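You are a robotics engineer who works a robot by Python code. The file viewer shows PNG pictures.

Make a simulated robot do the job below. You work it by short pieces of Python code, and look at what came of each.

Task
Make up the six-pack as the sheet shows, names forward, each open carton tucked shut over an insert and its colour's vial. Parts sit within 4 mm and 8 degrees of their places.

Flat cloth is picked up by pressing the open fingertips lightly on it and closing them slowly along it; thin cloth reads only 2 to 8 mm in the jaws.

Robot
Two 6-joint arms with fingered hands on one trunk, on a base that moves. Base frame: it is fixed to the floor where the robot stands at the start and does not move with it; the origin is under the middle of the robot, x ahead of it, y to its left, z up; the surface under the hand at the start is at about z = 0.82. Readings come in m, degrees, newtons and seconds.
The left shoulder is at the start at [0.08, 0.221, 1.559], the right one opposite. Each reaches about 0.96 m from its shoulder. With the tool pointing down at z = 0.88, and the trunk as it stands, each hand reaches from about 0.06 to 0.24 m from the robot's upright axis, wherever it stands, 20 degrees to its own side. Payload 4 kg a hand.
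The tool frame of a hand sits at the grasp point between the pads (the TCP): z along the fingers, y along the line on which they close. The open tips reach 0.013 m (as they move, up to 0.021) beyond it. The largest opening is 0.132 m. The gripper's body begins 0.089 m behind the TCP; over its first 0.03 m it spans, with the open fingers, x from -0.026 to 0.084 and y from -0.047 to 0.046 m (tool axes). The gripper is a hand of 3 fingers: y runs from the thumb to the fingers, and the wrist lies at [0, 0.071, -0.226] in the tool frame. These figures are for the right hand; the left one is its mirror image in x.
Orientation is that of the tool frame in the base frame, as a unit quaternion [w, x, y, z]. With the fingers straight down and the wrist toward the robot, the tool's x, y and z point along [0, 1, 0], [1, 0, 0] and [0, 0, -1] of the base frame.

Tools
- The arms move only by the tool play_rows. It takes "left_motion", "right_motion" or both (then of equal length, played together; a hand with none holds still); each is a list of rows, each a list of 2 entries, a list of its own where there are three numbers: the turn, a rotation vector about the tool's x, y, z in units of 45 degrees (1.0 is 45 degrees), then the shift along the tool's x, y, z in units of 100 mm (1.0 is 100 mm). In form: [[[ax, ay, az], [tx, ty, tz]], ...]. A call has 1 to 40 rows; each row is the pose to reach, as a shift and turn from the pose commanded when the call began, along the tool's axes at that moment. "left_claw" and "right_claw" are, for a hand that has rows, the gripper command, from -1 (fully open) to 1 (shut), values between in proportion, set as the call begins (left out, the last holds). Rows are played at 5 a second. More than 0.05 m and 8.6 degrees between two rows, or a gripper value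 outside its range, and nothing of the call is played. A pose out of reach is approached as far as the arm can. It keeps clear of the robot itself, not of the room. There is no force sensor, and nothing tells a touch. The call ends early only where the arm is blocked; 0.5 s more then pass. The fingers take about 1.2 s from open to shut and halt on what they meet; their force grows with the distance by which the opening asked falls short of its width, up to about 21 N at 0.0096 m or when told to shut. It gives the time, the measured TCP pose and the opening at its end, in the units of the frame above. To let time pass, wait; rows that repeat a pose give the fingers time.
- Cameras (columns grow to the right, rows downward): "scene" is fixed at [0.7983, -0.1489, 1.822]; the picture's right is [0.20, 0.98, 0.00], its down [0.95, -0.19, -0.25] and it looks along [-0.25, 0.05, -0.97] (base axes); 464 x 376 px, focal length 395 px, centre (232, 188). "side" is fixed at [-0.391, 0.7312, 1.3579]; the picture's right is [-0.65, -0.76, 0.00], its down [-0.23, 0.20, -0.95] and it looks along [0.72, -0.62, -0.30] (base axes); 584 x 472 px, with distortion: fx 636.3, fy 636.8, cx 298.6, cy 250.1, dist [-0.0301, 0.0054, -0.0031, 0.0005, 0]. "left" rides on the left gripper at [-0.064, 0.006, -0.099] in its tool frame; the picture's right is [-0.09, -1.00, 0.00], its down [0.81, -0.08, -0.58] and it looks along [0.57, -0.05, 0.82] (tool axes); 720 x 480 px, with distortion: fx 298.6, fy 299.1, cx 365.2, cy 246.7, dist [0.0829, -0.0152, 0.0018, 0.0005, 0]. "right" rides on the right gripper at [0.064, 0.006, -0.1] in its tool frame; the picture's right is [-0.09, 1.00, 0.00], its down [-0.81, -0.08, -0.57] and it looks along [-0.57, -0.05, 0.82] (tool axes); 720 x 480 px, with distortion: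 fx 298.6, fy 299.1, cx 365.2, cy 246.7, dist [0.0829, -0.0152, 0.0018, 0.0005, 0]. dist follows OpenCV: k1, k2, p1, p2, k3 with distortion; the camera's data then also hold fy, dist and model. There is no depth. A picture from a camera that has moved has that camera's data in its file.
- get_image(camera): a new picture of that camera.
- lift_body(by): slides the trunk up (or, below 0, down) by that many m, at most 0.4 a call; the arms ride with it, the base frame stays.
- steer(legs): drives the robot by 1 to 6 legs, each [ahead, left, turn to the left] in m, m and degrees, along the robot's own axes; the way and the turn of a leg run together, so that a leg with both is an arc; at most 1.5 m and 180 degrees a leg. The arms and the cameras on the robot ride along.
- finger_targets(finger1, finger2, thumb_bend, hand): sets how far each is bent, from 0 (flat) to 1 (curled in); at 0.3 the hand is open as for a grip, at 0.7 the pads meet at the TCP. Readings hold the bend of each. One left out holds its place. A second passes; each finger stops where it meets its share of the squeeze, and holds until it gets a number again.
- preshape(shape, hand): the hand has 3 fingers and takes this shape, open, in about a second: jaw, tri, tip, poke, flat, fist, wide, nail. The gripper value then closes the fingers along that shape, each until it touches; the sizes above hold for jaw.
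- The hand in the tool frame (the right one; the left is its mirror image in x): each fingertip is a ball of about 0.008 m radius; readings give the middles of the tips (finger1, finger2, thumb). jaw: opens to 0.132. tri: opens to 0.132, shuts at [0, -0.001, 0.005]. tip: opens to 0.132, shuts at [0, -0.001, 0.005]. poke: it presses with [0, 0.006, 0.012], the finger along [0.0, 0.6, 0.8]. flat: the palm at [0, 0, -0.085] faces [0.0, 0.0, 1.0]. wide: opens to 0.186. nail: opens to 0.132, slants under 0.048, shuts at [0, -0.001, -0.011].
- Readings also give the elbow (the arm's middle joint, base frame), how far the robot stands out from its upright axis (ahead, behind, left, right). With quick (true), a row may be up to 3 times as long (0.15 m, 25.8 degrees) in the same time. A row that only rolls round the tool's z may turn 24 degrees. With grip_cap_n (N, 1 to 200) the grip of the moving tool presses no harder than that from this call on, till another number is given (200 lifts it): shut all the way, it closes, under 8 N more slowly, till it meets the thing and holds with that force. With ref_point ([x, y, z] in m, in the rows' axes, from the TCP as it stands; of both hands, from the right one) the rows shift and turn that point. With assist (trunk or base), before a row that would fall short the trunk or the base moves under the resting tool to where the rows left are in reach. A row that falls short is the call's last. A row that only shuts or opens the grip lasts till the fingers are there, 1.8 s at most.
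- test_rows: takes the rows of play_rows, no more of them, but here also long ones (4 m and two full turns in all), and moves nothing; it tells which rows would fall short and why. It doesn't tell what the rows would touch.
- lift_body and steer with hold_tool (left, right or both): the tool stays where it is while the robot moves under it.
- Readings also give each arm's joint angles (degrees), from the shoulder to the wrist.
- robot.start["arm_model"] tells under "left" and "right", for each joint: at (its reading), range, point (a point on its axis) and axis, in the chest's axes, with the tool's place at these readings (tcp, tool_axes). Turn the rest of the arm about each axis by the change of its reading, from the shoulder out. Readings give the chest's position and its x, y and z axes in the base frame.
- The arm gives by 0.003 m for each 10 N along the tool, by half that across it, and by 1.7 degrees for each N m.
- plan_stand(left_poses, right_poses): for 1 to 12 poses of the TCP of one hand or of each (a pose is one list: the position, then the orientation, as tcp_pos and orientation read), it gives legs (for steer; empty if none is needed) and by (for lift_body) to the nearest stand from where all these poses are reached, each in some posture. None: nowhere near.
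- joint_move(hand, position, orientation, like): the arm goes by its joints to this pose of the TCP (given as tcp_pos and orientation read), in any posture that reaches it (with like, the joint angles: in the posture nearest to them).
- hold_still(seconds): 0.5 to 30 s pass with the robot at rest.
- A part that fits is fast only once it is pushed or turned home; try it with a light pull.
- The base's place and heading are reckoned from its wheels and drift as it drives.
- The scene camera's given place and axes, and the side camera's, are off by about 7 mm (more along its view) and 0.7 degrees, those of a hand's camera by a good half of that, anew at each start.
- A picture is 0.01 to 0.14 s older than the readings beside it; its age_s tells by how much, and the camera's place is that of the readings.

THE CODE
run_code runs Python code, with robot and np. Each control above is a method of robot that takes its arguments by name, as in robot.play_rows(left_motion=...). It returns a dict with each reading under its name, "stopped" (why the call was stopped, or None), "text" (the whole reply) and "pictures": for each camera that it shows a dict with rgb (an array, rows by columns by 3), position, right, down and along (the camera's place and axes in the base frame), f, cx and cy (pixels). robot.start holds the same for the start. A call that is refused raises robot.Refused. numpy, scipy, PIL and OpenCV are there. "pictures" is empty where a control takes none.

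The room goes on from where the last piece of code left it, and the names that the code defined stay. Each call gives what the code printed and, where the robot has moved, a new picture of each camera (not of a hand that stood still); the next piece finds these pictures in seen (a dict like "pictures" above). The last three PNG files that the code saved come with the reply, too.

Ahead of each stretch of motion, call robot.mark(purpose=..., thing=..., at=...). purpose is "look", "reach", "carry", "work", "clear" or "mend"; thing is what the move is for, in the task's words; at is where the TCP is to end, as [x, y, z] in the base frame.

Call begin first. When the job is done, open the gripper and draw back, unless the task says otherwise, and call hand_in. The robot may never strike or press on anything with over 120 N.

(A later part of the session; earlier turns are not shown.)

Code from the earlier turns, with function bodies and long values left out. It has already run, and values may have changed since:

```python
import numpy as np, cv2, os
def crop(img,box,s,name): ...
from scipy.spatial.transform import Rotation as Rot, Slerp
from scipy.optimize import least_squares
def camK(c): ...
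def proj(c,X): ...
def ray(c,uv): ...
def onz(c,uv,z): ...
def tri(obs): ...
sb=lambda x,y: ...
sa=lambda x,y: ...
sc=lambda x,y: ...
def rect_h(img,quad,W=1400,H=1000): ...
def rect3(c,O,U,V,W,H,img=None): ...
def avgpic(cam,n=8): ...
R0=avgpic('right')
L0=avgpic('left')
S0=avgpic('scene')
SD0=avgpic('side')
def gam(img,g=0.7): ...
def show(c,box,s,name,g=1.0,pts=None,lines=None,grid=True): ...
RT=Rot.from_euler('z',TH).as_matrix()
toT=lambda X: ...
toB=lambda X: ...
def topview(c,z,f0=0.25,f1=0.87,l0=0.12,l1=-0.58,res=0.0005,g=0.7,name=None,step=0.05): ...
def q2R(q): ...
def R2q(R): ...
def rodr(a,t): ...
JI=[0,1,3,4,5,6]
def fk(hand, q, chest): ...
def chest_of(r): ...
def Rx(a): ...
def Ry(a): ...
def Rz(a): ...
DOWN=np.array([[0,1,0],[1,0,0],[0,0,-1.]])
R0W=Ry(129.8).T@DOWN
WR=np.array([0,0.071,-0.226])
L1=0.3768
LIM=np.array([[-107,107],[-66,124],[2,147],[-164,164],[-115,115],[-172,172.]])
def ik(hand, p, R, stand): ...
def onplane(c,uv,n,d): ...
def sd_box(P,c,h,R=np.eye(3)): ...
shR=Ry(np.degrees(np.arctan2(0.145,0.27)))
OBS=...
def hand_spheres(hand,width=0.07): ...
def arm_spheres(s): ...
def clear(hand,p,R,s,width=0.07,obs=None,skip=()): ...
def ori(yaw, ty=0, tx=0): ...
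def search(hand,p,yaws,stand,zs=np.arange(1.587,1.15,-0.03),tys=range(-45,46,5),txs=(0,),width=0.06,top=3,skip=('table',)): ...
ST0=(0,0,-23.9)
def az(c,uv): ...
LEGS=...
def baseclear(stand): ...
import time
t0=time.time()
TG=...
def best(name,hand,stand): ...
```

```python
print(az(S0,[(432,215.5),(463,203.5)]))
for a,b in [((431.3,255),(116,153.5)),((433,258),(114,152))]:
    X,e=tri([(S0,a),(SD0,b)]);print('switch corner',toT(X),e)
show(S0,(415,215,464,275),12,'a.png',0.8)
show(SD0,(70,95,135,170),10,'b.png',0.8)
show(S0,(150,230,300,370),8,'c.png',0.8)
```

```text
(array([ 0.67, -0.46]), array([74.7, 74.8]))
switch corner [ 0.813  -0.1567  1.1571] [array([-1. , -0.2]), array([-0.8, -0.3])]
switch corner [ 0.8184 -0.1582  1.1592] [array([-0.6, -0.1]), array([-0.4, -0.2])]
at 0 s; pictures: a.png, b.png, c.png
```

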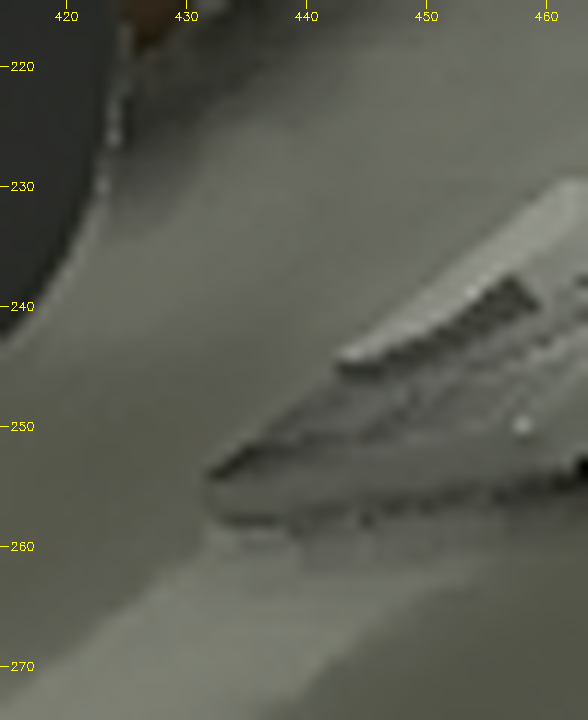

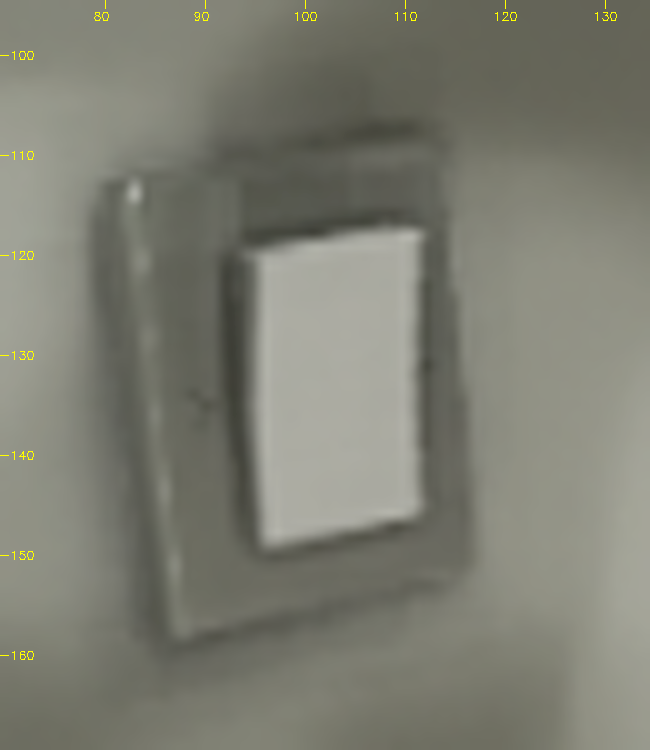

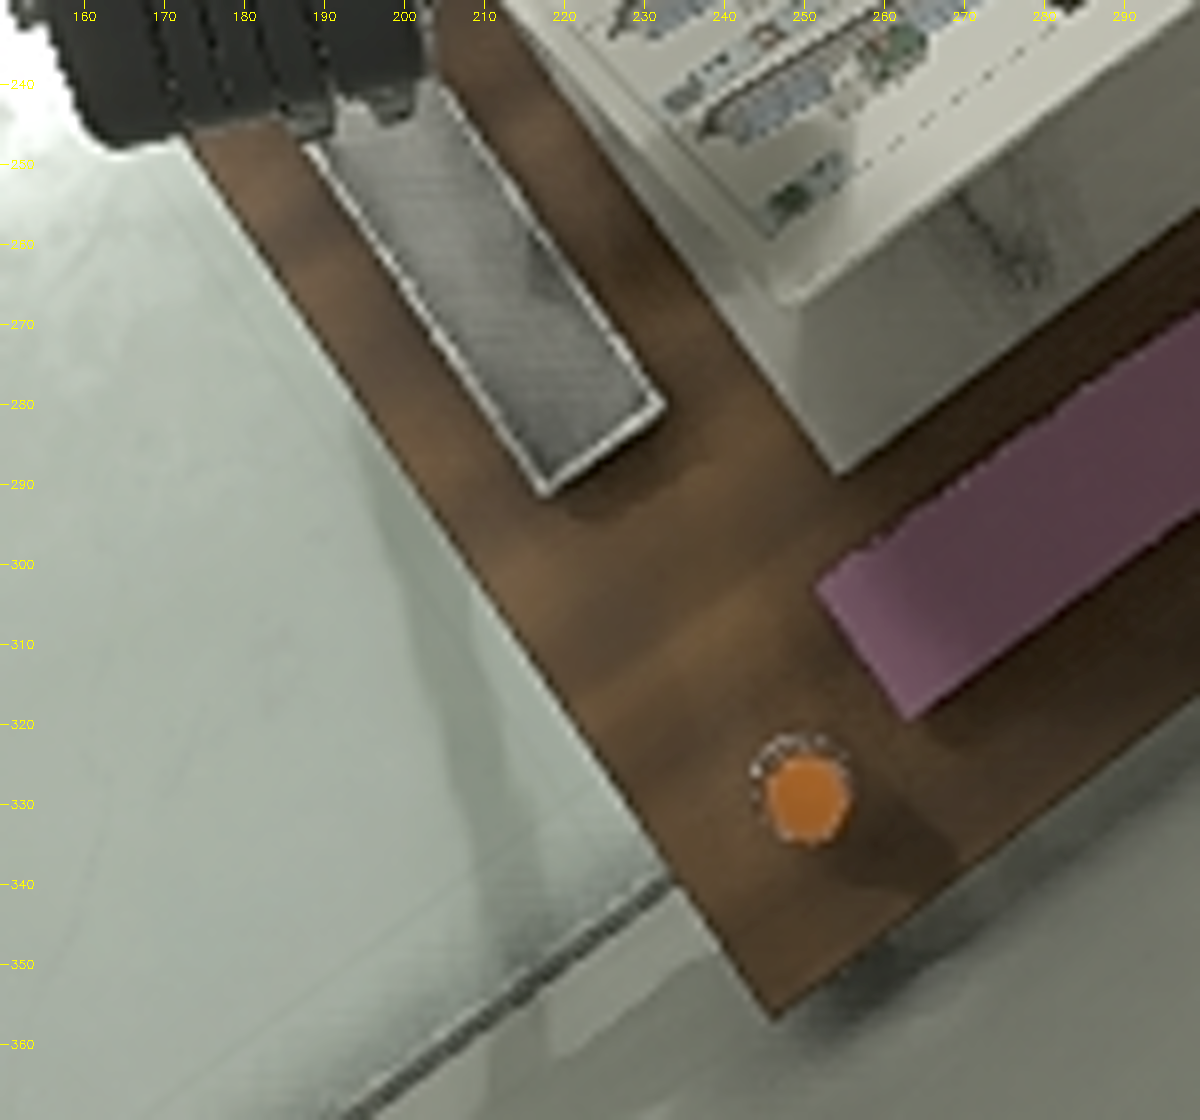

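```python
from scipy.optimize import minimize
OBS['wall']=(np.array([0.925,0,1.2]),np.array([0.1,2,1.2]),np.eye(3))
OBS['switch']=(np.array([0.825,-0.115,1.2]),np.array([0.02,0.05,0.048]),np.eye(3))
def arm_spheres(s):
    w,fa,el,sh=s['w'],s['fa'],s['el'],s['sh']
    S=[(w+s['ax6']*0.012,0.042),(w-s['ax6']*0.012,0.042),(w-fa*0.045,0.04),(w-fa*0.068,0.04)]
    S+=[(w-fa*d,0.03) for d in (0.09,0.11,0.13,0.15,0.17)]+[(w-fa*0.2,0.041),(w-fa*0.23,0.045),(w-fa*0.27,0.05),(el,0.07)]
    S+=[(el+(sh-el)*t,0.055) for t in (0.25,0.5,0.75)]
    return np.array([x[0] for x in S]),np.array([x[1] for x in S])
def evalg(hand,p,yaw,ty,tx,z,stand,width=0.06):
    R=ori(yaw,ty,tx);p=np.array(p);best=(-1,None,None)
    sols=ik(hand,p,R,(stand[0],stand[1],stand[2],z))
    for s in sols:
        c=clear(hand,p,R,s,width,skip=('table','handle'))
        v=c[0]-max(0,4-s['m'])*0.005-max(0,s['D']-0.715)*3
        if v>best[0]: best=(v,c,s['q'].round(0).tolist())
    return best
def optg(hand,p,yaw,stand,freeyaw=False,txmax=8,tymax=45,ty0=(0,)):
    out=None
    for t0 in ty0:
      zs=np.arange(1.58,1.15,-0.03); z0=max(zs,key=lambda z:evalg(hand,p,yaw,t0,0,z,stand)[0])
      def f(x):
        return -evalg(hand,p,yaw+(x[3]*10 if freeyaw else 0),np.clip(x[0]*10,-tymax,tymax),np.clip(x[1]*10,-txmax,txmax),min(1.58,z0+x[2]*0.05),stand)[0]
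      r=minimize(f,np.zeros(4),method='Nelder-Mead',options=dict(initial_simplex=np.r_[np.zeros((1,4)),np.diag([.6,.5,-.5,1])],maxfev=130))
      x=r.x;a=(round(yaw+(x[3]*10 if freeyaw else 0)),round(float(np.clip(x[0]*10,-tymax,tymax))),round(float(np.clip(x[1]*10,-txmax,txmax))),round(float(min(1.58,z0+x[2]*0.05)),3))
      if out is None or -r.fun>out[0]: out=(round(float(-r.fun),4),a,evalg(hand,p,*a,stand)[1:])
    return out
t0=time.time()
for stand in [(0.07,-0.24,-24),(0.1,-0.24,-40),(0.45,-0.82,90)]:
    print(stand,round(baseclear(stand),3))
    h='left' if stand[2]<0 else 'right'
    for y in (0,90,180,-90): print('  C',optg(h,(0.742,-0.168,0.884),y,stand))
    for y in (67,-113,157,-23): print('  D',optg(h,(0.744,-0.011,0.882),y,stand))
    for y in (45,-45,-90,135): print('  gv',optg(h,(0.743,-0.104,0.881),y,stand,True))
    for y in (0,180): print('  lid',optg('right',(0.742,-0.335,0.842),y,stand,tymax=55,ty0=(-40,40)))
print(time.time()-t0)
```

```text
(0.07, -0.24, -24) 0.032
  C (0.0021, (0, -12, -8, 1.562), ((np.float64(0.0021), 'wall', 26), [19.0, 35.0, 32.0, 13.0, -99.0, -0.0]))
  C (0.0024, (90, -3, -8, 1.58), ((np.float64(0.0016), 'wall', 7), [17.0, 23.0, 50.0, 33.0, -70.0, 85.0]))
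  C (-0.0144, (180, 1, -2, 1.58), ((np.float64(-0.0145), 'sheet', 27), [12.0, 14.0, 62.0, -10.0, -40.0, -162.0]))
  C (0.0252, (-90, -3, -3, 1.58), ((np.float64(0.0231), 'wall', 25), [7.0, 38.0, 24.0, -35.0, -79.0, -62.0]))
  D (-0.0024, (67, 3, -8, 1.527), ((np.float64(-0.0025), 'frame', 25), [34.0, 29.0, 49.0, 25.0, -99.0, 58.0]))
  D (0.0171, (-113, -9, -3, 1.58), ((np.float64(0.0162), 'sheet', 28), [23.0, 30.0, 38.0, -41.0, -66.0, -98.0]))
  D (-0.0042, (157, 4, -8, 1.58), ((np.float64(-0.0043), 'sheet', 28), [35.0, 21.0, 53.0, 26.0, -52.0, 135.0]))
  D (0.0131, (-23, 7, -8, 1.546), ((np.float64(0.0131), 'switch', 25), [26.0, 29.0, 47.0, -19.0, -102.0, -23.0]))
  gv (0.0154, (54, -8, 2, 1.568), ((np.float64(0.0147), 'wall', 7), [29.0, 33.0, 34.0, 35.0, -92.0, 39.0]))
  gv (0.0181, (-58, 10, 5, 1.561), ((np.float64(0.0172), 'sheet', 28), [10.0, 35.0, 29.0, -35.0, -94.0, -33.0]))
  gv (0.02, (-69, 5, 2, 1.58), ((np.float64(0.0188), 'sheet', 28), [12.0, 35.0, 27.0, -36.0, -86.0, -44.0]))
  gv (0.0064, (149, 17, -8, 1.58), ((np.float64(0.006), 'wall', 7), [29.0, 28.0, 40.0, 38.0, -56.0, 130.0]))
  lid (-1.0, (0, 0, 0, 1.58), (None, None))
  lid (-0.0242, (180, -5, 4, 1.427), ((np.float64(-0.0245), 'sheet', 25), [-35.0, 46.0, 27.0, -9.0, -30.0, -161.0]))
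(0.1, -0.24, -40) 0.028
  C (0.0006, (0, 4, -8, 1.58), ((np.float64(0.0003), 'switch', 25), [33.0, 19.0, 56.0, 1.0, -108.0, 9.0]))
  C (-0.0008, (90, -2, -8, 1.58), ((np.float64(-0.0015), 'sheet', 28), [39.0, 10.0, 70.0, 32.0, -79.0, 84.0]))
  C (-0.01, (180, -4, -8, 1.58), ((np.float64(-0.01), 'sheet', 27), [31.0, 5.0, 75.0, -11.0, -50.0, -168.0]))
  C (0.0157, (-90, -5, -8, 1.58), ((np.float64(0.0151), 'sheet', 30), [30.0, 16.0, 61.0, -30.0, -88.0, -77.0]))
  D (-0.0022, (67, 3, -8, 1.565), ((np.float64(-0.0023), 'frame', 25), [57.0, 19.0, 58.0, 22.0, -101.0, 51.0]))
  D (0.0124, (-113, -9, -8, 1.58), ((np.float64(0.0121), 'sheet', 30), [48.0, 16.0, 60.0, -34.0, -70.0, -113.0]))
  D (-0.0119, (157, 3, 6, 1.58), ((np.float64(-0.0122), 'frame', 7), [64.0, 4.0, 73.0, 43.0, -53.0, 115.0]))
  D (0.0132, (-23, 7, -8, 1.58), ((np.float64(0.0131), 'switch', 0), [49.0, 17.0, 59.0, -22.0, -100.0, -29.0]))
  gv (0.0123, (55, -5, 0, 1.58), ((np.float64(0.0116), 'wall', 7), [51.0, 18.0, 56.0, 30.0, -101.0, 41.0]))
  gv (0.0109, (-41, 10, 0, 1.58), ((np.float64(0.0093), 'wall', 25), [33.0, 18.0, 55.0, -29.0, -103.0, -29.0]))
  gv (0.0108, (-77, -2, 2, 1.58), ((np.float64(0.0104), 'strutL', 7), [33.0, 17.0, 56.0, -38.0, -92.0, -66.0]))
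  gv (0.0032, (148, 19, -8, 1.58), ((np.float64(0.0031), 'sheet', 30), [53.0, 16.0, 59.0, 38.0, -67.0, 128.0]))
  lid (-1.0, (0, 0, 0, 1.58), (None, None))
  lid (-0.0245, (180, -1, 4, 1.364), ((np.float64(-0.0246), 'sheet', 27), [-51.0, 52.0, 27.0, -11.0, -36.0, -162.0]))
(0.45, -0.82, 90) 0.032
  C (-0.0023, (0, 45, -8, 1.579), ((np.float64(-0.0023), 'wall', 26), [15.0, 13.0, 52.0, 61.0, -49.0, 26.0]))
  C (0.0289, (90, -3, -7, 1.472), ((np.float64(0.0277), 'sheet', 25), [5.0, 46.0, 29.0, -6.0, -108.0, -5.0]))
  C (0.0033, (180, 0, -8, 1.289), ((np.float64(0.0033), 'sheet', 25), [3.0, 35.0, 80.0, -34.0, -110.0, -107.0]))
  C (0.0043, (-90, 4, 8, 1.58), ((np.float64(0.0034), 'wall', 7), [7.0, 19.0, 53.0, 6.0, -24.0, 167.0]))
  D (-1.0, (67, 0, 0, 1.58), (None, None))
  D (0.0051, (-113, 2, 0, 1.366), ((np.float64(0.0052), 'wall', 7), [3.0, 56.0, 26.0, -20.0, -46.0, -152.0]))
  D (-1.0, (157, 0, 0, 1.58), (None, None))
  D (0.0144, (-23, 14, -8, 1.211), ((np.float64(0.0145), 'wall', 26), [7.0, 56.0, 53.0, 27.0, -87.0, 105.0]))
  gv (0.0088, (37, -4, -8, 1.335), ((np.float64(0.0077), 'wall', 26), [8.0, 58.0, 28.0, 21.0, -111.0, 50.0]))
  gv (0.0159, (-56, 10, 2, 1.494), ((np.float64(0.0148), 'strutL', 4), [9.0, 30.0, 51.0, 29.0, -47.0, 120.0]))
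  gv (0.0169, (-56, 14, 8, 1.548), ((np.float64(0.0163), 'strutL', 5), [9.0, 30.0, 39.0, 46.0, -33.0, 99.0]))
  gv (0.0167, (146, 5, -8, 1.351), ((np.float64(0.0187), 'wall', 4), [4.0, 59.0, 24.0, -26.0, -103.0, -63.0]))
  lid (0.0021, (0, 55, -8, 1.564), ((np.float64(0.0021), 'wall', 26), [27.0, -11.0, 69.0, 75.0, -55.0, 0.0]))
  lid (0.0157, (180, 23, -8, 1.43), ((np.float64(0.0156), 'strutR', 12), [4.0, 18.0, 73.0, -35.0, -108.0, -107.0]))
10.52053952217102
at 0 s; pictures: none, as the robot has not moved
```

```python
from scipy.interpolate import CubicSpline
from scipy.sparse import lil_matrix
L2=0.3465
def vR(ax,a):
    a=np.radians(a);c,s=np.cos(a),np.sin(a);M=np.zeros((len(a),3,3));i,j,k={'x':(0,1,2),'y':(1,2,0),'z':(2,0,1)}[ax]
    M[:,i,i]=1;M[:,j,j]=c;M[:,k,k]=c;M[:,j,k]=-s;M[:,k,j]=s;return M
def vfk(hand,Q,stand):
    sg=1 if hand=='left' else -1;Q=np.atleast_2d(Q)
    Rb=Rz(stand[2]);sh=np.array([stand[0],stand[1],stand[3]])+Rb@np.array([0.080,sg*0.221,0])
    A=Rb@vR('z',sg*Q[:,0]);p1=Q[:,1]-84.0
    el=sh+(A@vR('y',-p1))[:,:,0]*L1; w=el+(A@vR('y',-(p1+Q[:,2]-12.1)))[:,:,0]*L2
    Rf=A@vR('y',-(Q[:,1]+Q[:,2]-89.8));R5=Rf@vR('x',-sg*Q[:,3]);R=R5@vR('y',-Q[:,4])@vR('x',-sg*Q[:,5])@R0W
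    return dict(p=w-R@WR,R=R,w=w,el=el,sh=np.tile(sh,(len(Q),1)),fa=Rf[:,:,0],ax6=R5[:,:,1])
def vspheres(hand,F,width,held=None):
    Ph,rh=hand_spheres(hand,width)
    if held is not None: Ph=np.r_[Ph,held[0]];rh=np.r_[rh,held[1]]
    H=np.einsum('nij,kj->nki',F['R'],Ph)+F['p'][:,None]
    Pa,ra=arm_spheres(F); return np.concatenate([H,Pa.transpose(1,0,2)],1),np.r_[rh,ra]
def vclear(Pp,r,obs,other=None):
    n,k,_=Pp.shape;X=Pp.reshape(-1,3)
    D=[sd_box(X,*o).reshape(n,k)-r for o in obs.values()]
    if other is not None: D.append((np.linalg.norm(X[:,None]-other[0][None],axis=2)-other[1]).min(1).reshape(n,k)-r)
    return np.stack(D,2)
def ikq(hand,p,R,stand,like=None):
    S=ik(hand,np.array(p,float),R,stand)
    if not S: raise ValueError('out of reach %s'%(p,))
    if like is None: return S[0]['q']
    q=min(S,key=lambda s:np.abs((s['q']-like+180)%360-180).sum())['q']
    return like+((q-like+180)%360-180)
def column(stand):
    Rb=Rz(stand[2]);return (np.array([stand[0],stand[1],1.0])+Rb@np.array([-0.12,0,0]),np.array([0.09,0.125,0.8]),Rb)
def plan(hand,start,goal,stand,obs,dep=None,app=None,via=(),width=0.08,held=None,other=None,margin=0.03,N=22,up=None,q0=None,wl=0.35):
    # start,goal=(p,R); dep/app: straight offsets at either end; via: poses for the first guess; up=(tool vector,weight) kept upright
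    qs=ikq(hand,*start,stand,q0);pre=[qs];post=[]
    if dep is not None:
        for t in (0.5,1): pre.append(ikq(hand,start[0]+t*np.array(dep),start[1],stand,pre[-1]))
    qg=ikq(hand,*goal,stand);post=[qg]
    if app is not None:
        for t in (0.5,1): post.insert(0,ikq(hand,goal[0]+t*np.array(app),goal[1],stand,post[0]))
    keys=np.array([pre[-1]]+[ikq(hand,*v,stand) for v in via]+[post[0]])
    s=np.r_[0,np.cumsum(np.linalg.norm(np.diff(keys,axis=0),axis=1)+1e-6)];s/=s[-1]
    Q0=np.stack([np.interp(np.linspace(0,1,N+2)[1:-1],s,keys[:,j]) for j in range(6)],1)
    pre=np.array(pre);post=np.array(post);a=len(pre)
    obs=dict(obs);obs['column']=column(stand)
    def cl(Q): 
        F=vfk(hand,Q,stand);return F,vclear(*vspheres(hand,F,width,held),obs,other)
    _,De=cl(np.array([pre[-1],post[0]]))
    tt=np.linspace(0,1,N+2)[1:-1,None,None]
    M=np.minimum(margin,np.minimum(De[0]+tt*0.12,De[1]+(1-tt)*0.12))
    def res(x):
        Q=np.r_[pre[-2:],x.reshape(N,6),post[:2]];F,D=cl(Q);b=len(pre[-2:])
        out=[]
        G=np.c_[F['p'],F['R'].reshape(-1,9)*0.2,np.radians(Q)*0.06]
        Gp=np.r_[G[:1],G] if b==1 else G
        if len(post)==1: Gp=np.r_[Gp,Gp[-1:]]
        acc=np.diff(Gp,2,axis=0)*1.0; vel=np.diff(Gp,axis=0)[1:]*wl
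        Qi=Q[b:b+N]
        pen=np.c_[np.maximum(0,M-D[b:b+N]).max(1)*3,np.maximum(0,LIM[:,0]+5-Qi)*0.01,np.maximum(0,Qi-LIM[:,1]+5)*0.01,np.maximum(0,24-Qi[:,2:3])*0.01,np.maximum(0,18+Qi[:,4:5])*0.005]
        if up is not None: pen=np.c_[pen,(F['R'][b:b+N]@up[0])[:,:2]*up[1]]
        pen=np.r_[np.zeros((1,pen.shape[1])),pen,np.zeros((1,pen.shape[1]))]
        return np.c_[acc,vel,pen].ravel()
    m=len(res(Q0.ravel()))//(N+2);Sp=lil_matrix((m*(N+2),6*N),dtype=int)
    for i in range(N): Sp[m*i:m*(i+3),6*i:6*i+6]=1
    r=least_squares(res,Q0.ravel(),jac_sparsity=Sp,x_scale=10,max_nfev=60,diff_step=None,tr_options=dict(atol=1e-10,btol=1e-10,maxiter=400))
    F=vfk(hand,np.r_[pre,r.x.reshape(N,6),post],stand)
    return list(zip(F['p'],F['R']))
def dense(path,n=400):
    p=np.array([x[0] for x in path]);Rm=np.array([x[1] for x in path])
    d=np.maximum(np.linalg.norm(np.diff(p,axis=0),axis=1)/0.05,np.array([np.degrees(Rot.from_matrix(Rm[i].T@Rm[i+1]).magnitude()) for i in range(len(p)-1)])/8.6)
    keep=np.r_[True,d>1e-5];p=p[keep];Rm=Rm[keep];s=np.r_[0,np.cumsum(d[d>1e-5])]
    if len(p)==1: return np.array([0,1e-6]),np.r_[p,p],Rot.from_matrix(np.r_[Rm,Rm])
    from scipy.interpolate import PchipInterpolator
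    u=np.linspace(0,s[-1],n)
    return u,PchipInterpolator(s,p)(u),Slerp(s,Rot.from_matrix(Rm))(np.clip(u,0,s[-1]))
def timed(path,v=0.8,v0=0.25,v1=0.2,acc=0.25,n=None):
    u,p,Rr=dense(path);L=u[-1]
    vel=np.minimum(v,np.minimum(np.sqrt(v0**2+2*acc*u),np.sqrt(v1**2+2*acc*0.6*(L-u))))
    t=np.r_[0,np.cumsum(np.diff(u)/(0.5*(vel[1:]+vel[:-1])))]
    if n is None: n=max(1,int(np.ceil(t[-1])))
    us=np.interp(np.linspace(0,t[-1],n+1)[1:],t,u)
    return list(zip(np.stack([np.interp(us,u,p[:,j]) for j in range(3)],1),Slerp(u,Rr)(np.clip(us,0,L)).as_matrix()))
def check(hand,path,stand,obs,width=0.08,held=None,other=None,q0=None,verbose=True):
    u,p,Rr=dense(path,60);Q=[];q=q0
    for a,b in zip(p,Rr.as_matrix()): q=ikq(hand,a,b,stand,q);Q.append(q)
    Q=np.array(Q);obs=dict(obs);obs['column']=column(stand)
    D=vclear(*vspheres(hand,vfk(hand,Q,stand),width,held),obs,other);names=list(obs)+['other']
    near={names[k]:(round(float(D[:,:,k].min()),3),int(D[:,:,k].min(1).argmin()),int(D[:,:,k].min(0).argmin())) for k in range(D.shape[2]) if D[:,:,k].min()<0.035}
    if verbose: print(hand,'len %.1f'%u[-1],'qmin',Q.min(0).round(0),'qmax',Q.max(0).round(0),'near',near)
    return Q
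def boxo(f,l,h,sf,sl,yaw=0,z0=0.824): return (np.array([f,l,z0+h/2]),np.array([sf/2,sl/2,h/2]),Rz(yaw))
ITEMS={'A':boxo(0.435,-0.233,0.073,0.037,0.038,-13),'B':boxo(0.358,-0.176,0.073,0.037,0.038,-58.5),'C':boxo(0.742,-0.168,0.073,0.037,0.038),'D':boxo(0.744,-0.011,0.073,0.037,0.038,67),
 'gv':boxo(0.743,-0.104,0.063,0.029,0.029),'ov':boxo(0.757,-0.474,0.063,0.029,0.029),'lid':boxo(0.742,-0.322,0.03,0.046,0.238),'tray':boxo(0.525,-0.468,0.04,0.24,0.043),
 'i1':boxo(0.465,-0.325,0.063,0.035,0.035),'i2':boxo(0.446,-0.41,0.063,0.04,0.03),'nest':boxo(0.445,-0.065,0.03,0.065,0.16),'green':boxo(0.45,-0.015,0.125,0.06,0.05),'orange':boxo(0.45,-0.105,0.125,0.06,0.05),'jig':boxo(0.355,-0.366,0.018,0.06,0.255)}
def world(*skip): return {k:v for k,v in {**OBS,**ITEMS}.items() if k not in skip}
def poseT(r,h): return toT(r[h+'_tcp_pos']),RT.T@q2R(r[h+'_orientation'])
def standT(r):
    x,y,hd=r['robot x, y, heading'];c=toT(r['chest position']);b=toT([x,y,0]);return (b[0],b[1],hd-23.9,c[2])
def jq(r,h): return np.array(r[h+'_joint angles'])[JI]
cur=robot.start;S=standT(cur);print(S)
pR=plan('right',poseT(cur,'right'),(np.array([0.43,-0.23,0.985]),ori(90,-8)),S,world())
check('right',pR,S,world())
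pL=plan('left',poseT(cur,'left'),(np.array([0.54,0.07,1.16]),ori(-95,20)),S,world())
check('left',pL,S,world())
print(ori(90,-8)[:,2],ori(-95,20)[:,2])
for pp in (pR,pL): print(np.array([x[0] for x in pp])[::3],len(timed(pp)))
print([round(baseclear((t*0.07,-0.24*t,-23.9)),3) for t in np.linspace(0,1,11)])
```

```text
(np.float64(0.0008550939482050282), np.float64(-0.0020196074716991755), -23.9, np.float64(1.5591))
right len 13.3 qmin [ -34.    6.   26.  -41. -115.  -83.] qmax [  0.  43.  94.   0. -98.  -0.] near {'sheet': (0.03, 21, 19), 'i2': (0.03, 21, 24)}
left len 14.7 qmin [ -23.   -1.   19.  -52. -124.  -89.] qmax [  -4.   66.  128.   12. -107.   21.] near {'sheet': (0.029, 8, 24)}
[ 0.1392 -0.     -0.9903] [ 0.3407 -0.0298 -0.9397]
[[ 0.4586 -0.4467  0.9422]
 [ 0.4643 -0.4503  0.927 ]
 [ 0.4604 -0.4418  0.925 ]
 [ 0.4583 -0.416   0.9287]
 [ 0.4537 -0.3748  0.9393]
 [ 0.4469 -0.328   0.9532]
 [ 0.4393 -0.282   0.9678]
 [ 0.4325 -0.2438  0.9804]] 19
[[ 0.6336 -0.2521  1.1517]
 [ 0.6534 -0.326   1.1385]
 [ 0.6802 -0.3325  1.1617]
 [ 0.7038 -0.2868  1.1503]
 [ 0.6988 -0.2057  1.1441]
 [ 0.6676 -0.1093  1.1497]
 [ 0.6198 -0.0148  1.1486]
 [ 0.5685  0.0566  1.1455]] 21
[np.float64(-0.007), np.float64(-0.014), np.float64(-0.019), np.float64(-0.019), np.float64(-0.012), np.float64(-0.001), np.float64(0.014), np.float64(0.032), np.float64(0.051), np.float64(0.048), np.float64(0.032)]
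at 0 s; pictures: none, as the robot has not moved
```

```python
gR=(np.array([0.495,-0.468,0.975]),ori(90,-8)); gL=(np.array([0.675,-0.22,1.17]),ori(-92,37))
pR=plan('right',poseT(cur,'right'),gR,S,world(),margin=0.025,wl=0.6)
check('right',pR,S,world())
pL=plan('left',poseT(cur,'left'),gL,S,world(),margin=0.025,wl=0.6)
check('left',pL,S,world())
for pp in (pR,pL): print(np.array([x[0] for x in pp])[::3],len(timed(pp)))
way=[toT([0,-0.09*t,0]) for t in np.linspace(0,1,4)]+[toT([0.161*t,-0.09-0.101*t,0]) for t in np.linspace(0.2,1,5)]
for w in way:
    s=(w[0],w[1],-23.9,1.559)
    sl=ik('left',*gL,s)[0];sr=ik('right',*gR,s)[0]
    A=arm_spheres(sl);B=arm_spheres(sr)
    print(w[:2],round(baseclear(s),3),sl['q'].round(0),sr['q'].round(0),(np.linalg.norm(A[0][:,None]-B[0][None],axis=2)-A[1][:,None]-B[1][None]).min().round(3))
legs=[[[a,b,0.79],[a,b,0.3]] for a,b in LEGS]
show(SD0,(200,270,440,472),5,'a.png',0.7,lines=[toB(x) for x in legs])
```

```text
right len 13.3 qmin [  -6.   19.   26.  -38. -115. -102.] qmax [  0.  44.  74.   0. -75.  -0.] near {'sheet': (0.026, 21, 14), 'i2': (0.034, 4, 24)}
left len 10.3 qmin [ -27.   35.   19.  -56. -124.  -48.] qmax [ -16.   66.   73.   12. -109.   20.] near {'sheet': (0.024, 11, 24)}
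[[ 0.4586 -0.4467  0.9422]
 [ 0.4707 -0.4528  0.9319]
 [ 0.4768 -0.4564  0.935 ]
 [ 0.4818 -0.4593  0.9408]
 [ 0.4858 -0.4619  0.9478]
 [ 0.4892 -0.4641  0.9556]
 [ 0.4919 -0.466   0.9639]
 [ 0.4941 -0.4675  0.9717]] 19
[[ 0.6336 -0.2521  1.1517]
 [ 0.6468 -0.3085  1.1134]
 [ 0.6498 -0.3239  1.1332]
 [ 0.6628 -0.3232  1.1495]
 [ 0.6797 -0.3103  1.1484]
 [ 0.6923 -0.2908  1.1446]
 [ 0.6941 -0.2641  1.1484]
 [ 0.6845 -0.2341  1.1606]] 16
[0. 0.] -0.007 [ -27.   36.   72.  -56. -111.  -48.] [  -5.   19.   74.  -36.  -75. -102.] 0.105
[-0.0122 -0.0274] 0.005 [ -24.   34.   76.  -56. -110.  -51.] [ -9.  20.  73. -37. -76. -99.] 0.105
[-0.0243 -0.0549] 0.02 [ -21.   32.   79.  -56. -108.  -53.] [-12.  21.  71. -38. -78. -96.] 0.106
[-0.0365 -0.0823] 0.038 [ -18.   30.   82.  -55. -107.  -56.] [-15.  22.  69. -39. -80. -93.] 0.106
[-0.0152 -0.1138] 0.033 [ -17.   25.   91.  -56. -108.  -59.] [-18.  18.  76. -39. -83. -92.] 0.106
[ 0.006  -0.1453] 0.037 [ -16.   19.   99.  -56. -109.  -63.] [-22.  14.  81. -40. -87. -90.] 0.106
[ 0.0273 -0.1768] 0.05 [ -15.   14.  107.  -57. -109.  -65.] [-26.  10.  86. -40. -90. -88.] 0.106
[ 0.0486 -0.2083] 0.065 [ -13.    9.  113.  -57. -109.  -68.] [-30.   7.  90. -40. -93. -85.] 0.103
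[ 0.0698 -0.2399] 0.032 [ -11.    4.  120.  -56. -108.  -70.] [-35.   5.  93. -41. -97. -82.] 0.101
at 0 s; pictures: a.png
```

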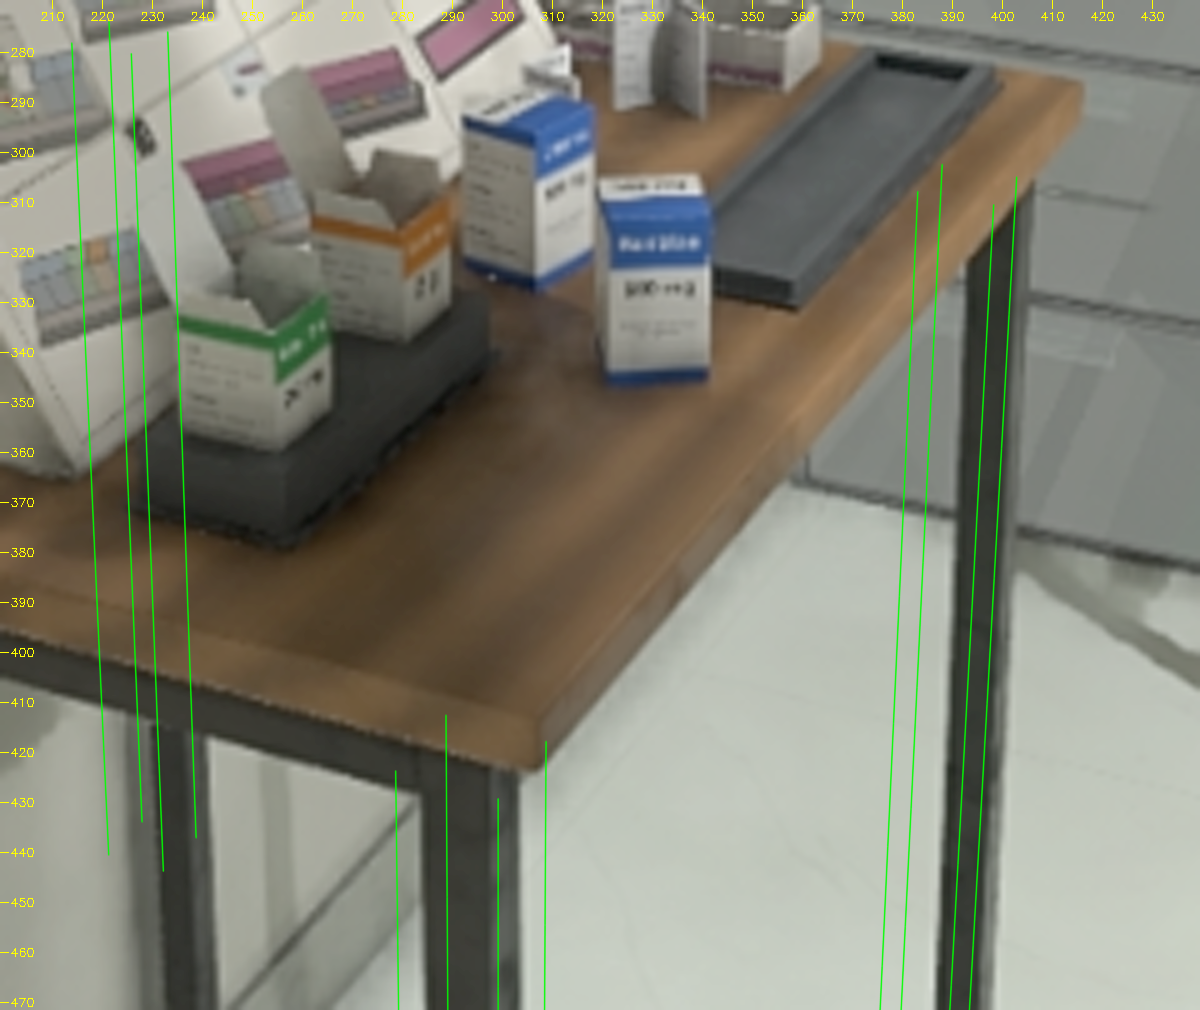

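```python
def rows_from(c,poses):
    p0,Rc=c
    return [[(Rot.from_matrix(Rc.T@R).as_rotvec()/np.radians(45)).tolist(),(Rc.T@(p-p0)/0.1).tolist()] for p,R in poses]
CMD={h:poseT(cur,h) for h in ('left','right')}
qa=jq(cur,'left');qb=ikq('left',*gL,S);t=np.linspace(0,1,20)[:,None]
Q=qa+(qb-qa)*t;F=vfk('left',Q,S)
e0=CMD['left'][0]-F['p'][0];print(e0,np.degrees(Rot.from_matrix(CMD['left'][1].T@F['R'][0]).magnitude()))
print((F['p']+e0*(1-t))[::3])
pL=[(F['p'][i]+e0*(1-t[i]),F['R'][i]) for i in range(20)];pL[0]=CMD['left']
D=vclear(*vspheres('left',F,0.132),world());print(D.min((0,1)).round(3),list(world()))
n=max(len(timed(pL)),len(timed(pR)))
rl=rows_from(CMD['left'],timed(pL,n=n));rr=rows_from(CMD['right'],timed(pR,n=n))
print(robot.test_rows(left_motion=rl,right_motion=rr)['text'])
```

```text
[ 0.0011  0.0025 -0.005 ] 0.3118839875393289
[[ 0.6336 -0.2521  1.1517]
 [ 0.6591 -0.2625  1.1348]
 [ 0.6777 -0.2688  1.126 ]
 [ 0.6891 -0.2697  1.1248]
 [ 0.6932 -0.2641  1.1308]
 [ 0.6901 -0.2508  1.1435]
 [ 0.68   -0.2292  1.1624]]
[-0.001  0.154  0.155  0.079  0.113  0.207  0.273  0.32   0.26   0.306  0.21   0.271  0.235  0.271  0.25   0.293  0.27   0.315  0.297  0.271  0.223
  0.347] ['sheet', 'strutL', 'strutR', 'wall', 'switch', 'frame', 'table', 'handle', 'A', 'B', 'C', 'D', 'gv', 'ov', 'lid', 'tray', 'i1', 'i2', 'nest', 'green', 'orange', 'jig']
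every row is in reach
left fingertips at the last pose, as now bent (base frame): [[0.724, 0.002, 1.161], [0.742, 0.009, 1.176], [0.677, 0.144, 1.169]]
right fingertips at the last pose, as now bent (base frame): [[0.6, -0.162, 0.97], [0.622, -0.153, 0.973], [0.671, -0.294, 0.973]]
at 0 s; pictures: scene, side
```

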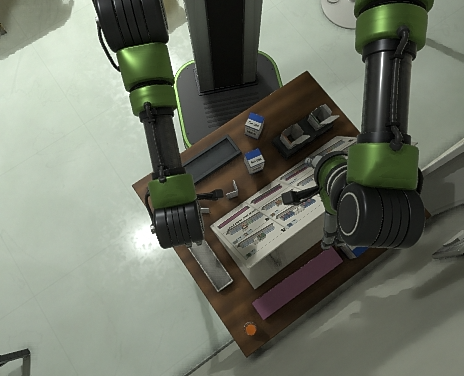

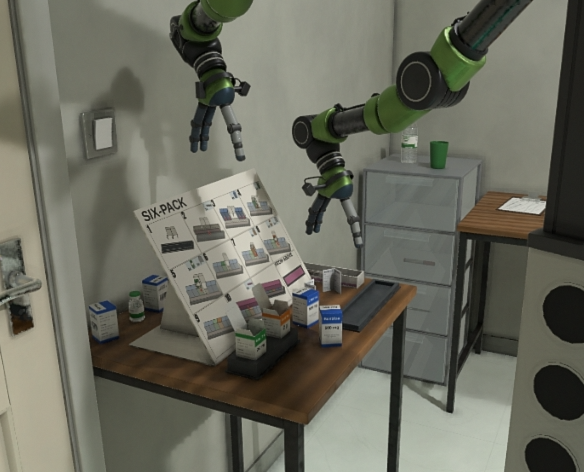

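```python
def lin(a,b,n=12):
    Rs=Slerp([0,1],Rot.from_matrix([a[1],b[1]]))(np.linspace(0,1,n)).as_matrix()
    return [(np.array(a[0])+(np.array(b[0])-np.array(a[0]))*t,R) for t,R in zip(np.linspace(0,1,n),Rs)]
t=np.linspace(0,1,20)
pL=[(CMD['left'][0]+(gL[0]-CMD['left'][0])*np.array([min(1,1.5*u),u,u])+np.array([0.015,0,0])*np.sin(np.pi*u),F['R'][i]) for i,u in enumerate(t)];pL[0]=CMD['left']
def handclear(hand,path,width,obs,held=None):
    Ph,rh=hand_spheres(hand,width)
    if held is not None: Ph=np.r_[Ph,held[0]];rh=np.r_[rh,held[1]]
    u,p,Rr=dense(path,80);H=np.einsum('nij,kj->nki',Rr.as_matrix(),Ph)+p[:,None]
    D=vclear(H,rh,obs);return {k:(round(float(D[:,:,i].min()),4),int(D[:,:,i].min(1).argmin()),int(D[:,:,i].min(0).argmin())) for i,k in enumerate(obs) if D[:,:,i].min()<0.04}
print(handclear('left',pL,0.132,world()),handclear('right',pR,0.132,world()))
n=max(len(timed(pL)),len(timed(pR)))
rl=rows_from(CMD['left'],timed(pL,n=n));rr=rows_from(CMD['right'],timed(pR,n=n))
r=robot.test_rows(left_motion=rl,right_motion=rr);print(r['text'],r.keys())
```

```text
{'sheet': (0.0309, 39, 24)} {'sheet': (0.0035, 31, 14)}
left hand would fall short: row 2, 3, 4, 5, 6, 7, 8, 9, 10, 11, 12, 13, 14, 15, 16, 17, 18, 19 (row 2: joint 3, 5 at its end (1 is at the shoulder); short by 0.004 m and 3.0 degrees; another posture of the arm reaches the last pose; with assist the robot looks for a place from which the rows are in reach)
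left fingertips at the last pose, as now bent (base frame): [[0.724, 0.002, 1.161], [0.742, 0.009, 1.176], [0.677, 0.144, 1.169]]
right fingertips at the last pose, as now bent (base frame): [[0.6, -0.162, 0.97], [0.622, -0.153, 0.973], [0.671, -0.294, 0.973]] dict_keys(['stopped', 'text', 'left hand would fall short', 'left fingertips at the last pose, as now bent (base frame)', 'right fingertips at the last pose, as now bent (base frame)', 'pictures'])
at 0 s; pictures: scene, side
```

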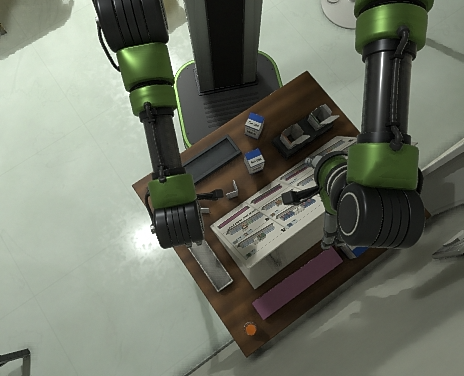

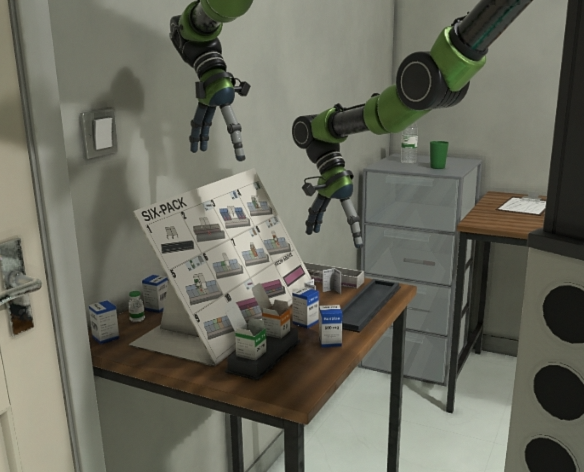

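```python
def plan(hand,start,goal,stand,obs,dep=None,app=None,via=(),width=0.08,held=None,other=None,margin=0.03,N=22,up=None,q0=None,wl=0.6,qs=None,lm=5):
    exact=qs is not None
    if not exact: qs=ikq(hand,*start,stand,q0)
    pre=[qs]
    if dep is not None:
        for t in (0.5,1): pre.append(ikq(hand,start[0]+t*np.array(dep),start[1],stand,pre[-1]))
    qg=ikq(hand,*goal,stand);post=[qg]
    if app is not None:
        for t in (0.5,1): post.insert(0,ikq(hand,goal[0]+t*np.array(app),goal[1],stand,post[0]))
    keys=np.array([pre[-1]]+[ikq(hand,*v,stand) for v in via]+[post[0]])
    s=np.r_[0,np.cumsum(np.linalg.norm(np.diff(keys,axis=0),axis=1)+1e-6)];s/=s[-1]
    Q0=np.stack([np.interp(np.linspace(0,1,N+2)[1:-1],s,keys[:,j]) for j in range(6)],1)
    pre=np.array(pre);post=np.array(post)
    obs=dict(obs);obs['column']=column(stand)
    def cl(Q): 
        F=vfk(hand,Q,stand);return F,vclear(*vspheres(hand,F,width,held),obs,other)
    _,De=cl(np.array([pre[-1],post[0]]))
    tt=np.linspace(0,1,N+2)[1:-1,None,None];t2=tt[:,0]
    M=np.minimum(margin,np.minimum(De[0]+tt*0.12,De[1]+(1-tt)*0.12))
    lo=LIM[:,0]+lm;hi=LIM[:,1]-lm;lo[2]=24;hi[4]=-18
    lo=np.minimum(lo,np.minimum(pre[-1]+t2*40,post[0]+(1-t2)*40));hi=np.maximum(hi,np.maximum(pre[-1]-t2*40,post[0]-(1-t2)*40))
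    def res(x):
        Q=np.r_[pre[-2:],x.reshape(N,6),post[:2]];F,D=cl(Q);b=len(pre[-2:])
        G=np.c_[F['p'],F['R'].reshape(-1,9)*0.2,np.radians(Q)*0.06]
        Gp=np.r_[G[:1],G] if b==1 else G
        if len(post)==1: Gp=np.r_[Gp,Gp[-1:]]
        acc=np.diff(Gp,2,axis=0)*1.0; vel=np.diff(Gp,axis=0)[1:]*wl
        Qi=Q[b:b+N]
        pen=np.c_[np.maximum(0,M-D[b:b+N]).max(1)*3,np.maximum(0,lo-Qi)*0.01,np.maximum(0,Qi-hi)*0.01]
        if up is not None: pen=np.c_[pen,(F['R'][b:b+N]@up[0])[:,:2]*up[1]]
        pen=np.r_[np.zeros((1,pen.shape[1])),pen,np.zeros((1,pen.shape[1]))]
        return np.c_[acc,vel,pen].ravel()
    m=len(res(Q0.ravel()))//(N+2);Sp=lil_matrix((m*(N+2),6*N),dtype=int)
    for i in range(N): Sp[m*i:m*(i+3),6*i:6*i+6]=1
    r=least_squares(res,Q0.ravel(),jac_sparsity=Sp,x_scale=10,max_nfev=80,tr_options=dict(atol=1e-10,btol=1e-10,maxiter=400))
    global lastQ
    lastQ=np.r_[pre,r.x.reshape(N,6),post];F=vfk(hand,lastQ,stand)
    path=list(zip(F['p'],F['R']))
    if exact:
        e=start[0]-path[0][0];path=[(p+e*(1-u),R) for (p,R),u in zip(path,np.linspace(0,1,len(path)))];path[0]=start
    return path
pL=plan('left',CMD['left'],gL,S,world(),margin=0.03,qs=jq(cur,'left'),width=0.1,lm=3)
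print(np.array([x[0] for x in pL])[::3]);print(lastQ[::3].round(0))
print(handclear('left',pL,0.132,world()),handclear('left',pL,0.07,world()))
n=max(len(timed(pL)),len(timed(pR)))
rl=rows_from(CMD['left'],timed(pL,n=n));rr=rows_from(CMD['right'],timed(pR,n=n))
r=robot.test_rows(left_motion=rl,right_motion=rr);print(r['text'])
```

```text
[[ 0.6336 -0.2521  1.1517]
 [ 0.6533 -0.2625  1.1426]
 [ 0.6722 -0.2666  1.1462]
 [ 0.6878 -0.2674  1.1482]
 [ 0.6993 -0.2652  1.144 ]
 [ 0.7046 -0.2589  1.1425]
 [ 0.6986 -0.2457  1.1492]
 [ 0.6831 -0.2282  1.1629]]
[[ -16.   75.    1.   11. -114.   17.]
 [ -18.   72.    6.    4. -112.   13.]
 [ -19.   70.   11.   -5. -112.    6.]
 [ -21.   67.   17.  -16. -112.   -2.]
 [ -22.   62.   26.  -26. -112.  -11.]
 [ -24.   54.   38.  -36. -112.  -22.]
 [ -25.   46.   54.  -45. -112.  -33.]
 [ -26.   38.   68.  -53. -112.  -44.]]
{'sheet': (0.0226, 35, 24)} {'sheet': (0.0276, 21, 24)}
every row is in reach
left fingertips at the last pose, as now bent (base frame): [[0.724, 0.002, 1.161], [0.742, 0.009, 1.176], [0.677, 0.144, 1.169]]
right fingertips at the last pose, as now bent (base frame): [[0.6, -0.162, 0.97], [0.622, -0.153, 0.973], [0.671, -0.294, 0.973]]
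at 0 s; pictures: scene, side
```

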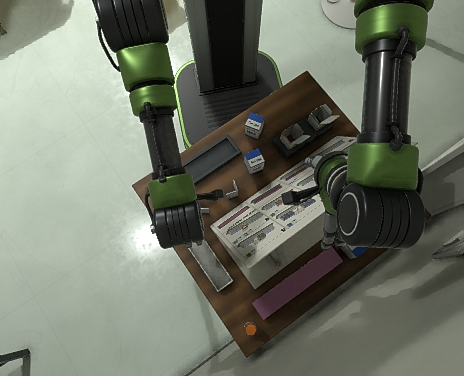

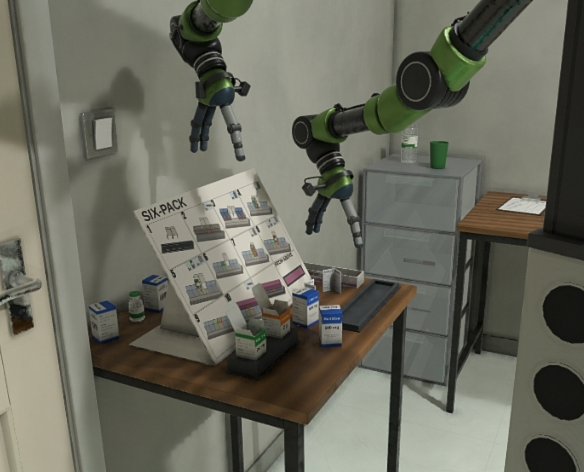

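```python
claw=lambda w:float(np.clip(1-2*w/0.132,-1,1))
LOG=[];PIC={'R0':R0,'L0':L0,'S0':S0,'SD0':SD0}
def report(r):
    global cur,S
    cur=r;S=standT(r)
    print('t',r['time'],'stopped',r['stopped'],'stand',np.round(S,4))
    for h in ('left','right'):
        p,R=poseT(r,h);e=p-CMD[h][0];er=np.degrees(Rot.from_matrix(R@CMD[h][1].T).as_rotvec())
        print(' ',h,p,'err mm',(e*1000).round(1),'deg',er.round(2),'w',r[h+'_width'],'q',jq(r,h))
def play(left=None,right=None,lw=None,rw=None,cap=None,test=True,**kw):
    a={}
    if left is not None and right is not None:
        n=max(len(left),len(right));left=left+[left[-1]]*(n-len(left));right=right+[right[-1]]*(n-len(right))
    for h,pp in (('left',left),('right',right)):
        if pp is not None: a[h+'_motion']=rows_from(CMD[h],pp)
    if test:
        t=robot.test_rows(**a)['text']
        if 'every row is in reach' not in t: raise RuntimeError(t)
    if lw is not None: a['left_claw']=claw(lw)
    if rw is not None: a['right_claw']=claw(rw)
    if cap is not None: a['grip_cap_n']=cap
    r=robot.play_rows(**a,**kw);LOG.append(r)
    for h,pp in (('left',left),('right',right)):
        if pp is not None: CMD[h]=pp[-1]
    report(r)
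    if r['stopped']: print(r['text'])
    return r
def mark(purpose,thing,p): robot.mark(purpose=purpose,thing=thing,at=[round(float(x),4) for x in toB(p)])
mark('reach','tray',gR[0])
r=play(timed(pL,n=n),timed(pR,n=n),lw=0.07,rw=0.07)
PIC['R1']=avgpic('right');PIC['L1']=avgpic('left');PIC['S1']=avgpic('scene');PIC['SD1']=avgpic('side')
print(r['text'])
```

```text
t 5.2 stopped None stand [  0.0009  -0.002  -23.9      1.5594]
  left [ 0.6714 -0.2177  1.172 ] err mm [-3.6  2.3  2. ] deg [ 0.21 -0.1  -0.06] w 0.069 q [ -26.9   35.1   74.6  -56.4 -111.9  -48.9]
  right [ 0.4937 -0.4658  0.9783] err mm [-1.3  2.2  3.3] deg [ 0.03 -0.21 -0.17] w 0.0697 q [  -5.5   19.    75.   -36.6  -75.4 -101.7]
time: 5.2
left_tcp_pos: [0.702, 0.073, 1.172]
left_orientation: [-0.062, 0.931, 0.179, 0.312]
left_width: 0.069
left_shape: jaw
left_bend: [0.49, 0.49, 0.49]
left_fingertips: [[-0.012, 0.0422, 0.0048], [0.0122, 0.0434, 0.0047], [-0.0002, -0.0441, 0.0039]]
left_joint angles: [-26.9, 35.1, 0.0, 74.6, -56.4, -111.9, -48.9]
left_elbow: [0.2998, 0.1069, 1.2732]
right_tcp_pos: [0.6401, -0.2258, 0.9783]
right_orientation: [0.07, -0.205, 0.976, 0.015]
right_width: 0.0697
right_shape: jaw
right_bend: [0.49, 0.49, 0.49]
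right_fingertips: [[0.0118, 0.0429, 0.0047], [-0.0116, 0.0431, 0.0054], [0.0003, -0.0445, 0.0034]]
right_joint angles: [-5.5, 19.0, 0.0, 75.0, -36.6, -75.4, -101.7]
right_elbow: [0.2351, -0.2051, 1.2154]
left joints allow a turn about the tool's z of: [120.0, 0.0]
right joints allow a turn about the tool's z of: [290.0, -60.0]
trunk travel left (down, up): [-0.812, 0.028]
robot x, y, heading: [0.0016, -0.0015, 0.0]
stands out: [0.743, 0.29, 0.316, 0.301]
chest position: [0.0043, -0.0009, 1.5594]
chest axes: [[1.0, 0.0, -0.003], [0.0, 1.0, 0.0006], [0.003, -0.0006, 1.0]]
at 5 s; pictures: scene, right, left, side
```

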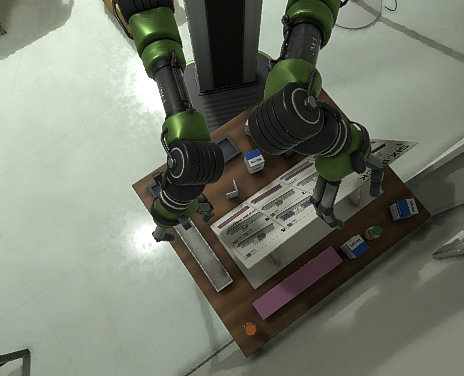

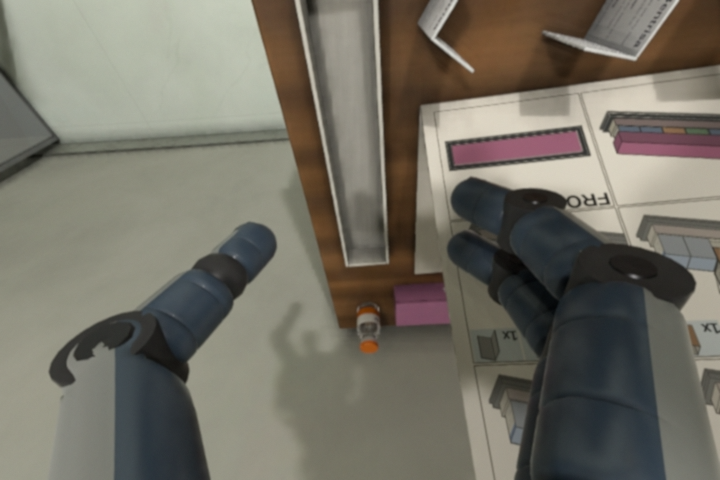

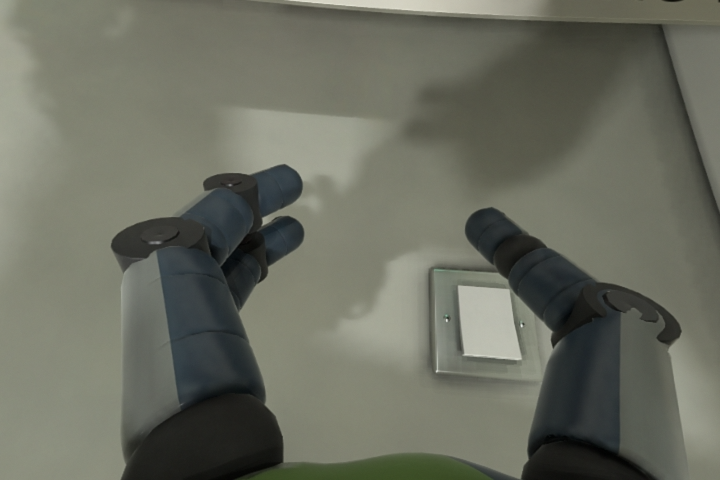

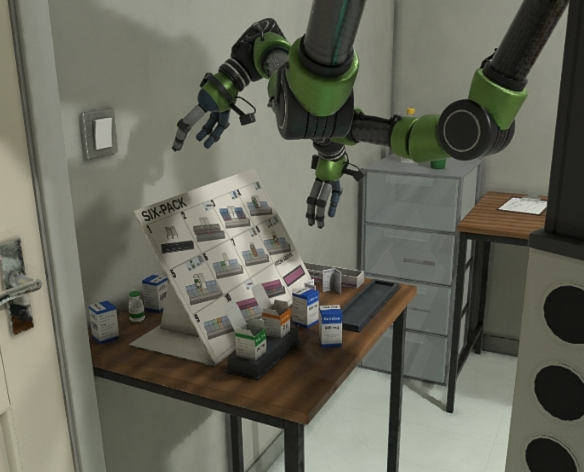

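```python
for h in CMD: CMD[h]=poseT(cur,h)
def tool_of(c,r,h):
    p=np.array(r[h+'_tcp_pos']);R=q2R(r[h+'_orientation'])
    d=dict(c);d['position']=R.T@(c['position']-p)
    for k in ('right','down','along'): d[k]=R.T@c[k]
    return d
for nm,rr_,h in (('R0',robot.start,'right'),('R1',cur,'right'),('L0',robot.start,'left'),('L1',cur,'left')):
    d=tool_of(PIC[nm],rr_,h);print(nm,d['position'],d['right'],d['down'],d['along'])
def onx(c,uv,x):
    t,D=ray(c,uv);s=(x-t[0])/D[:,0];return t+D*s[:,None]
d0=tool_of(PIC['R0'],robot.start,'right');d1=tool_of(PIC['R1'],cur,'right')
print('open f1 knuckle, distal',onx(d0,[(643,270)],0.024),onx(d0,[(597,196)],0.021))
print('0.07 f1 knuckle, distal',onx(d1,[(631,267)],0.024),onx(d1,[(540,197)],0.021))
print('thumb knuckle',onx(d0,[(110,340)],0.012),onx(d1,[(103,345)],0.012))
print(proj(d0,robot.start['right_fingertips']),proj(d1,cur['right_fingertips']))
c=dict(PIC['R1']);c['rgb']=c['rgb'][::-1,::-1].copy()
show(c,(0,0,330,480),3,'a.png',grid=False)
show(PIC['SD1'],(160,10,380,240),6,'b.png',0.8)
```

```text
R0 [ 0.0645  0.005  -0.0988] [-0.093   0.9957  0.0007] [-0.8144 -0.0757 -0.5753] [-0.5728 -0.0541  0.818 ]
R1 [ 0.0635  0.0064 -0.0988] [-0.095   0.9955  0.0004] [-0.8148 -0.0775 -0.5746] [-0.5719 -0.0549  0.8186]
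L0 [-0.0655  0.0075 -0.0999] [-0.0941 -0.9956  0.0029] [ 0.8133 -0.0786 -0.5765] [ 0.5743 -0.0519  0.8171]
L1 [-0.0644  0.0069 -0.0995] [-0.0909 -0.9959  0.0031] [ 0.8149 -0.0762 -0.5745] [ 0.5723 -0.0496  0.8185]
open f1 knuckle, distal [[ 0.024   0.0514 -0.0547]] [[ 0.021   0.0648 -0.0207]]
0.07 f1 knuckle, distal [[ 0.024   0.0503 -0.0549]] [[ 0.021   0.0516 -0.0203]]
thumb knuckle [[ 0.012  -0.0581 -0.0527]] [[ 0.012  -0.0562 -0.0546]]
[[569.8186 184.8605]
 [548.5226 239.3512]
 [185.5985 244.4639]] [[476.3629 192.3316]
 [469.5584 243.118 ]
 [255.2504 238.6727]]
at 5 s; pictures: a.png, b.png
```

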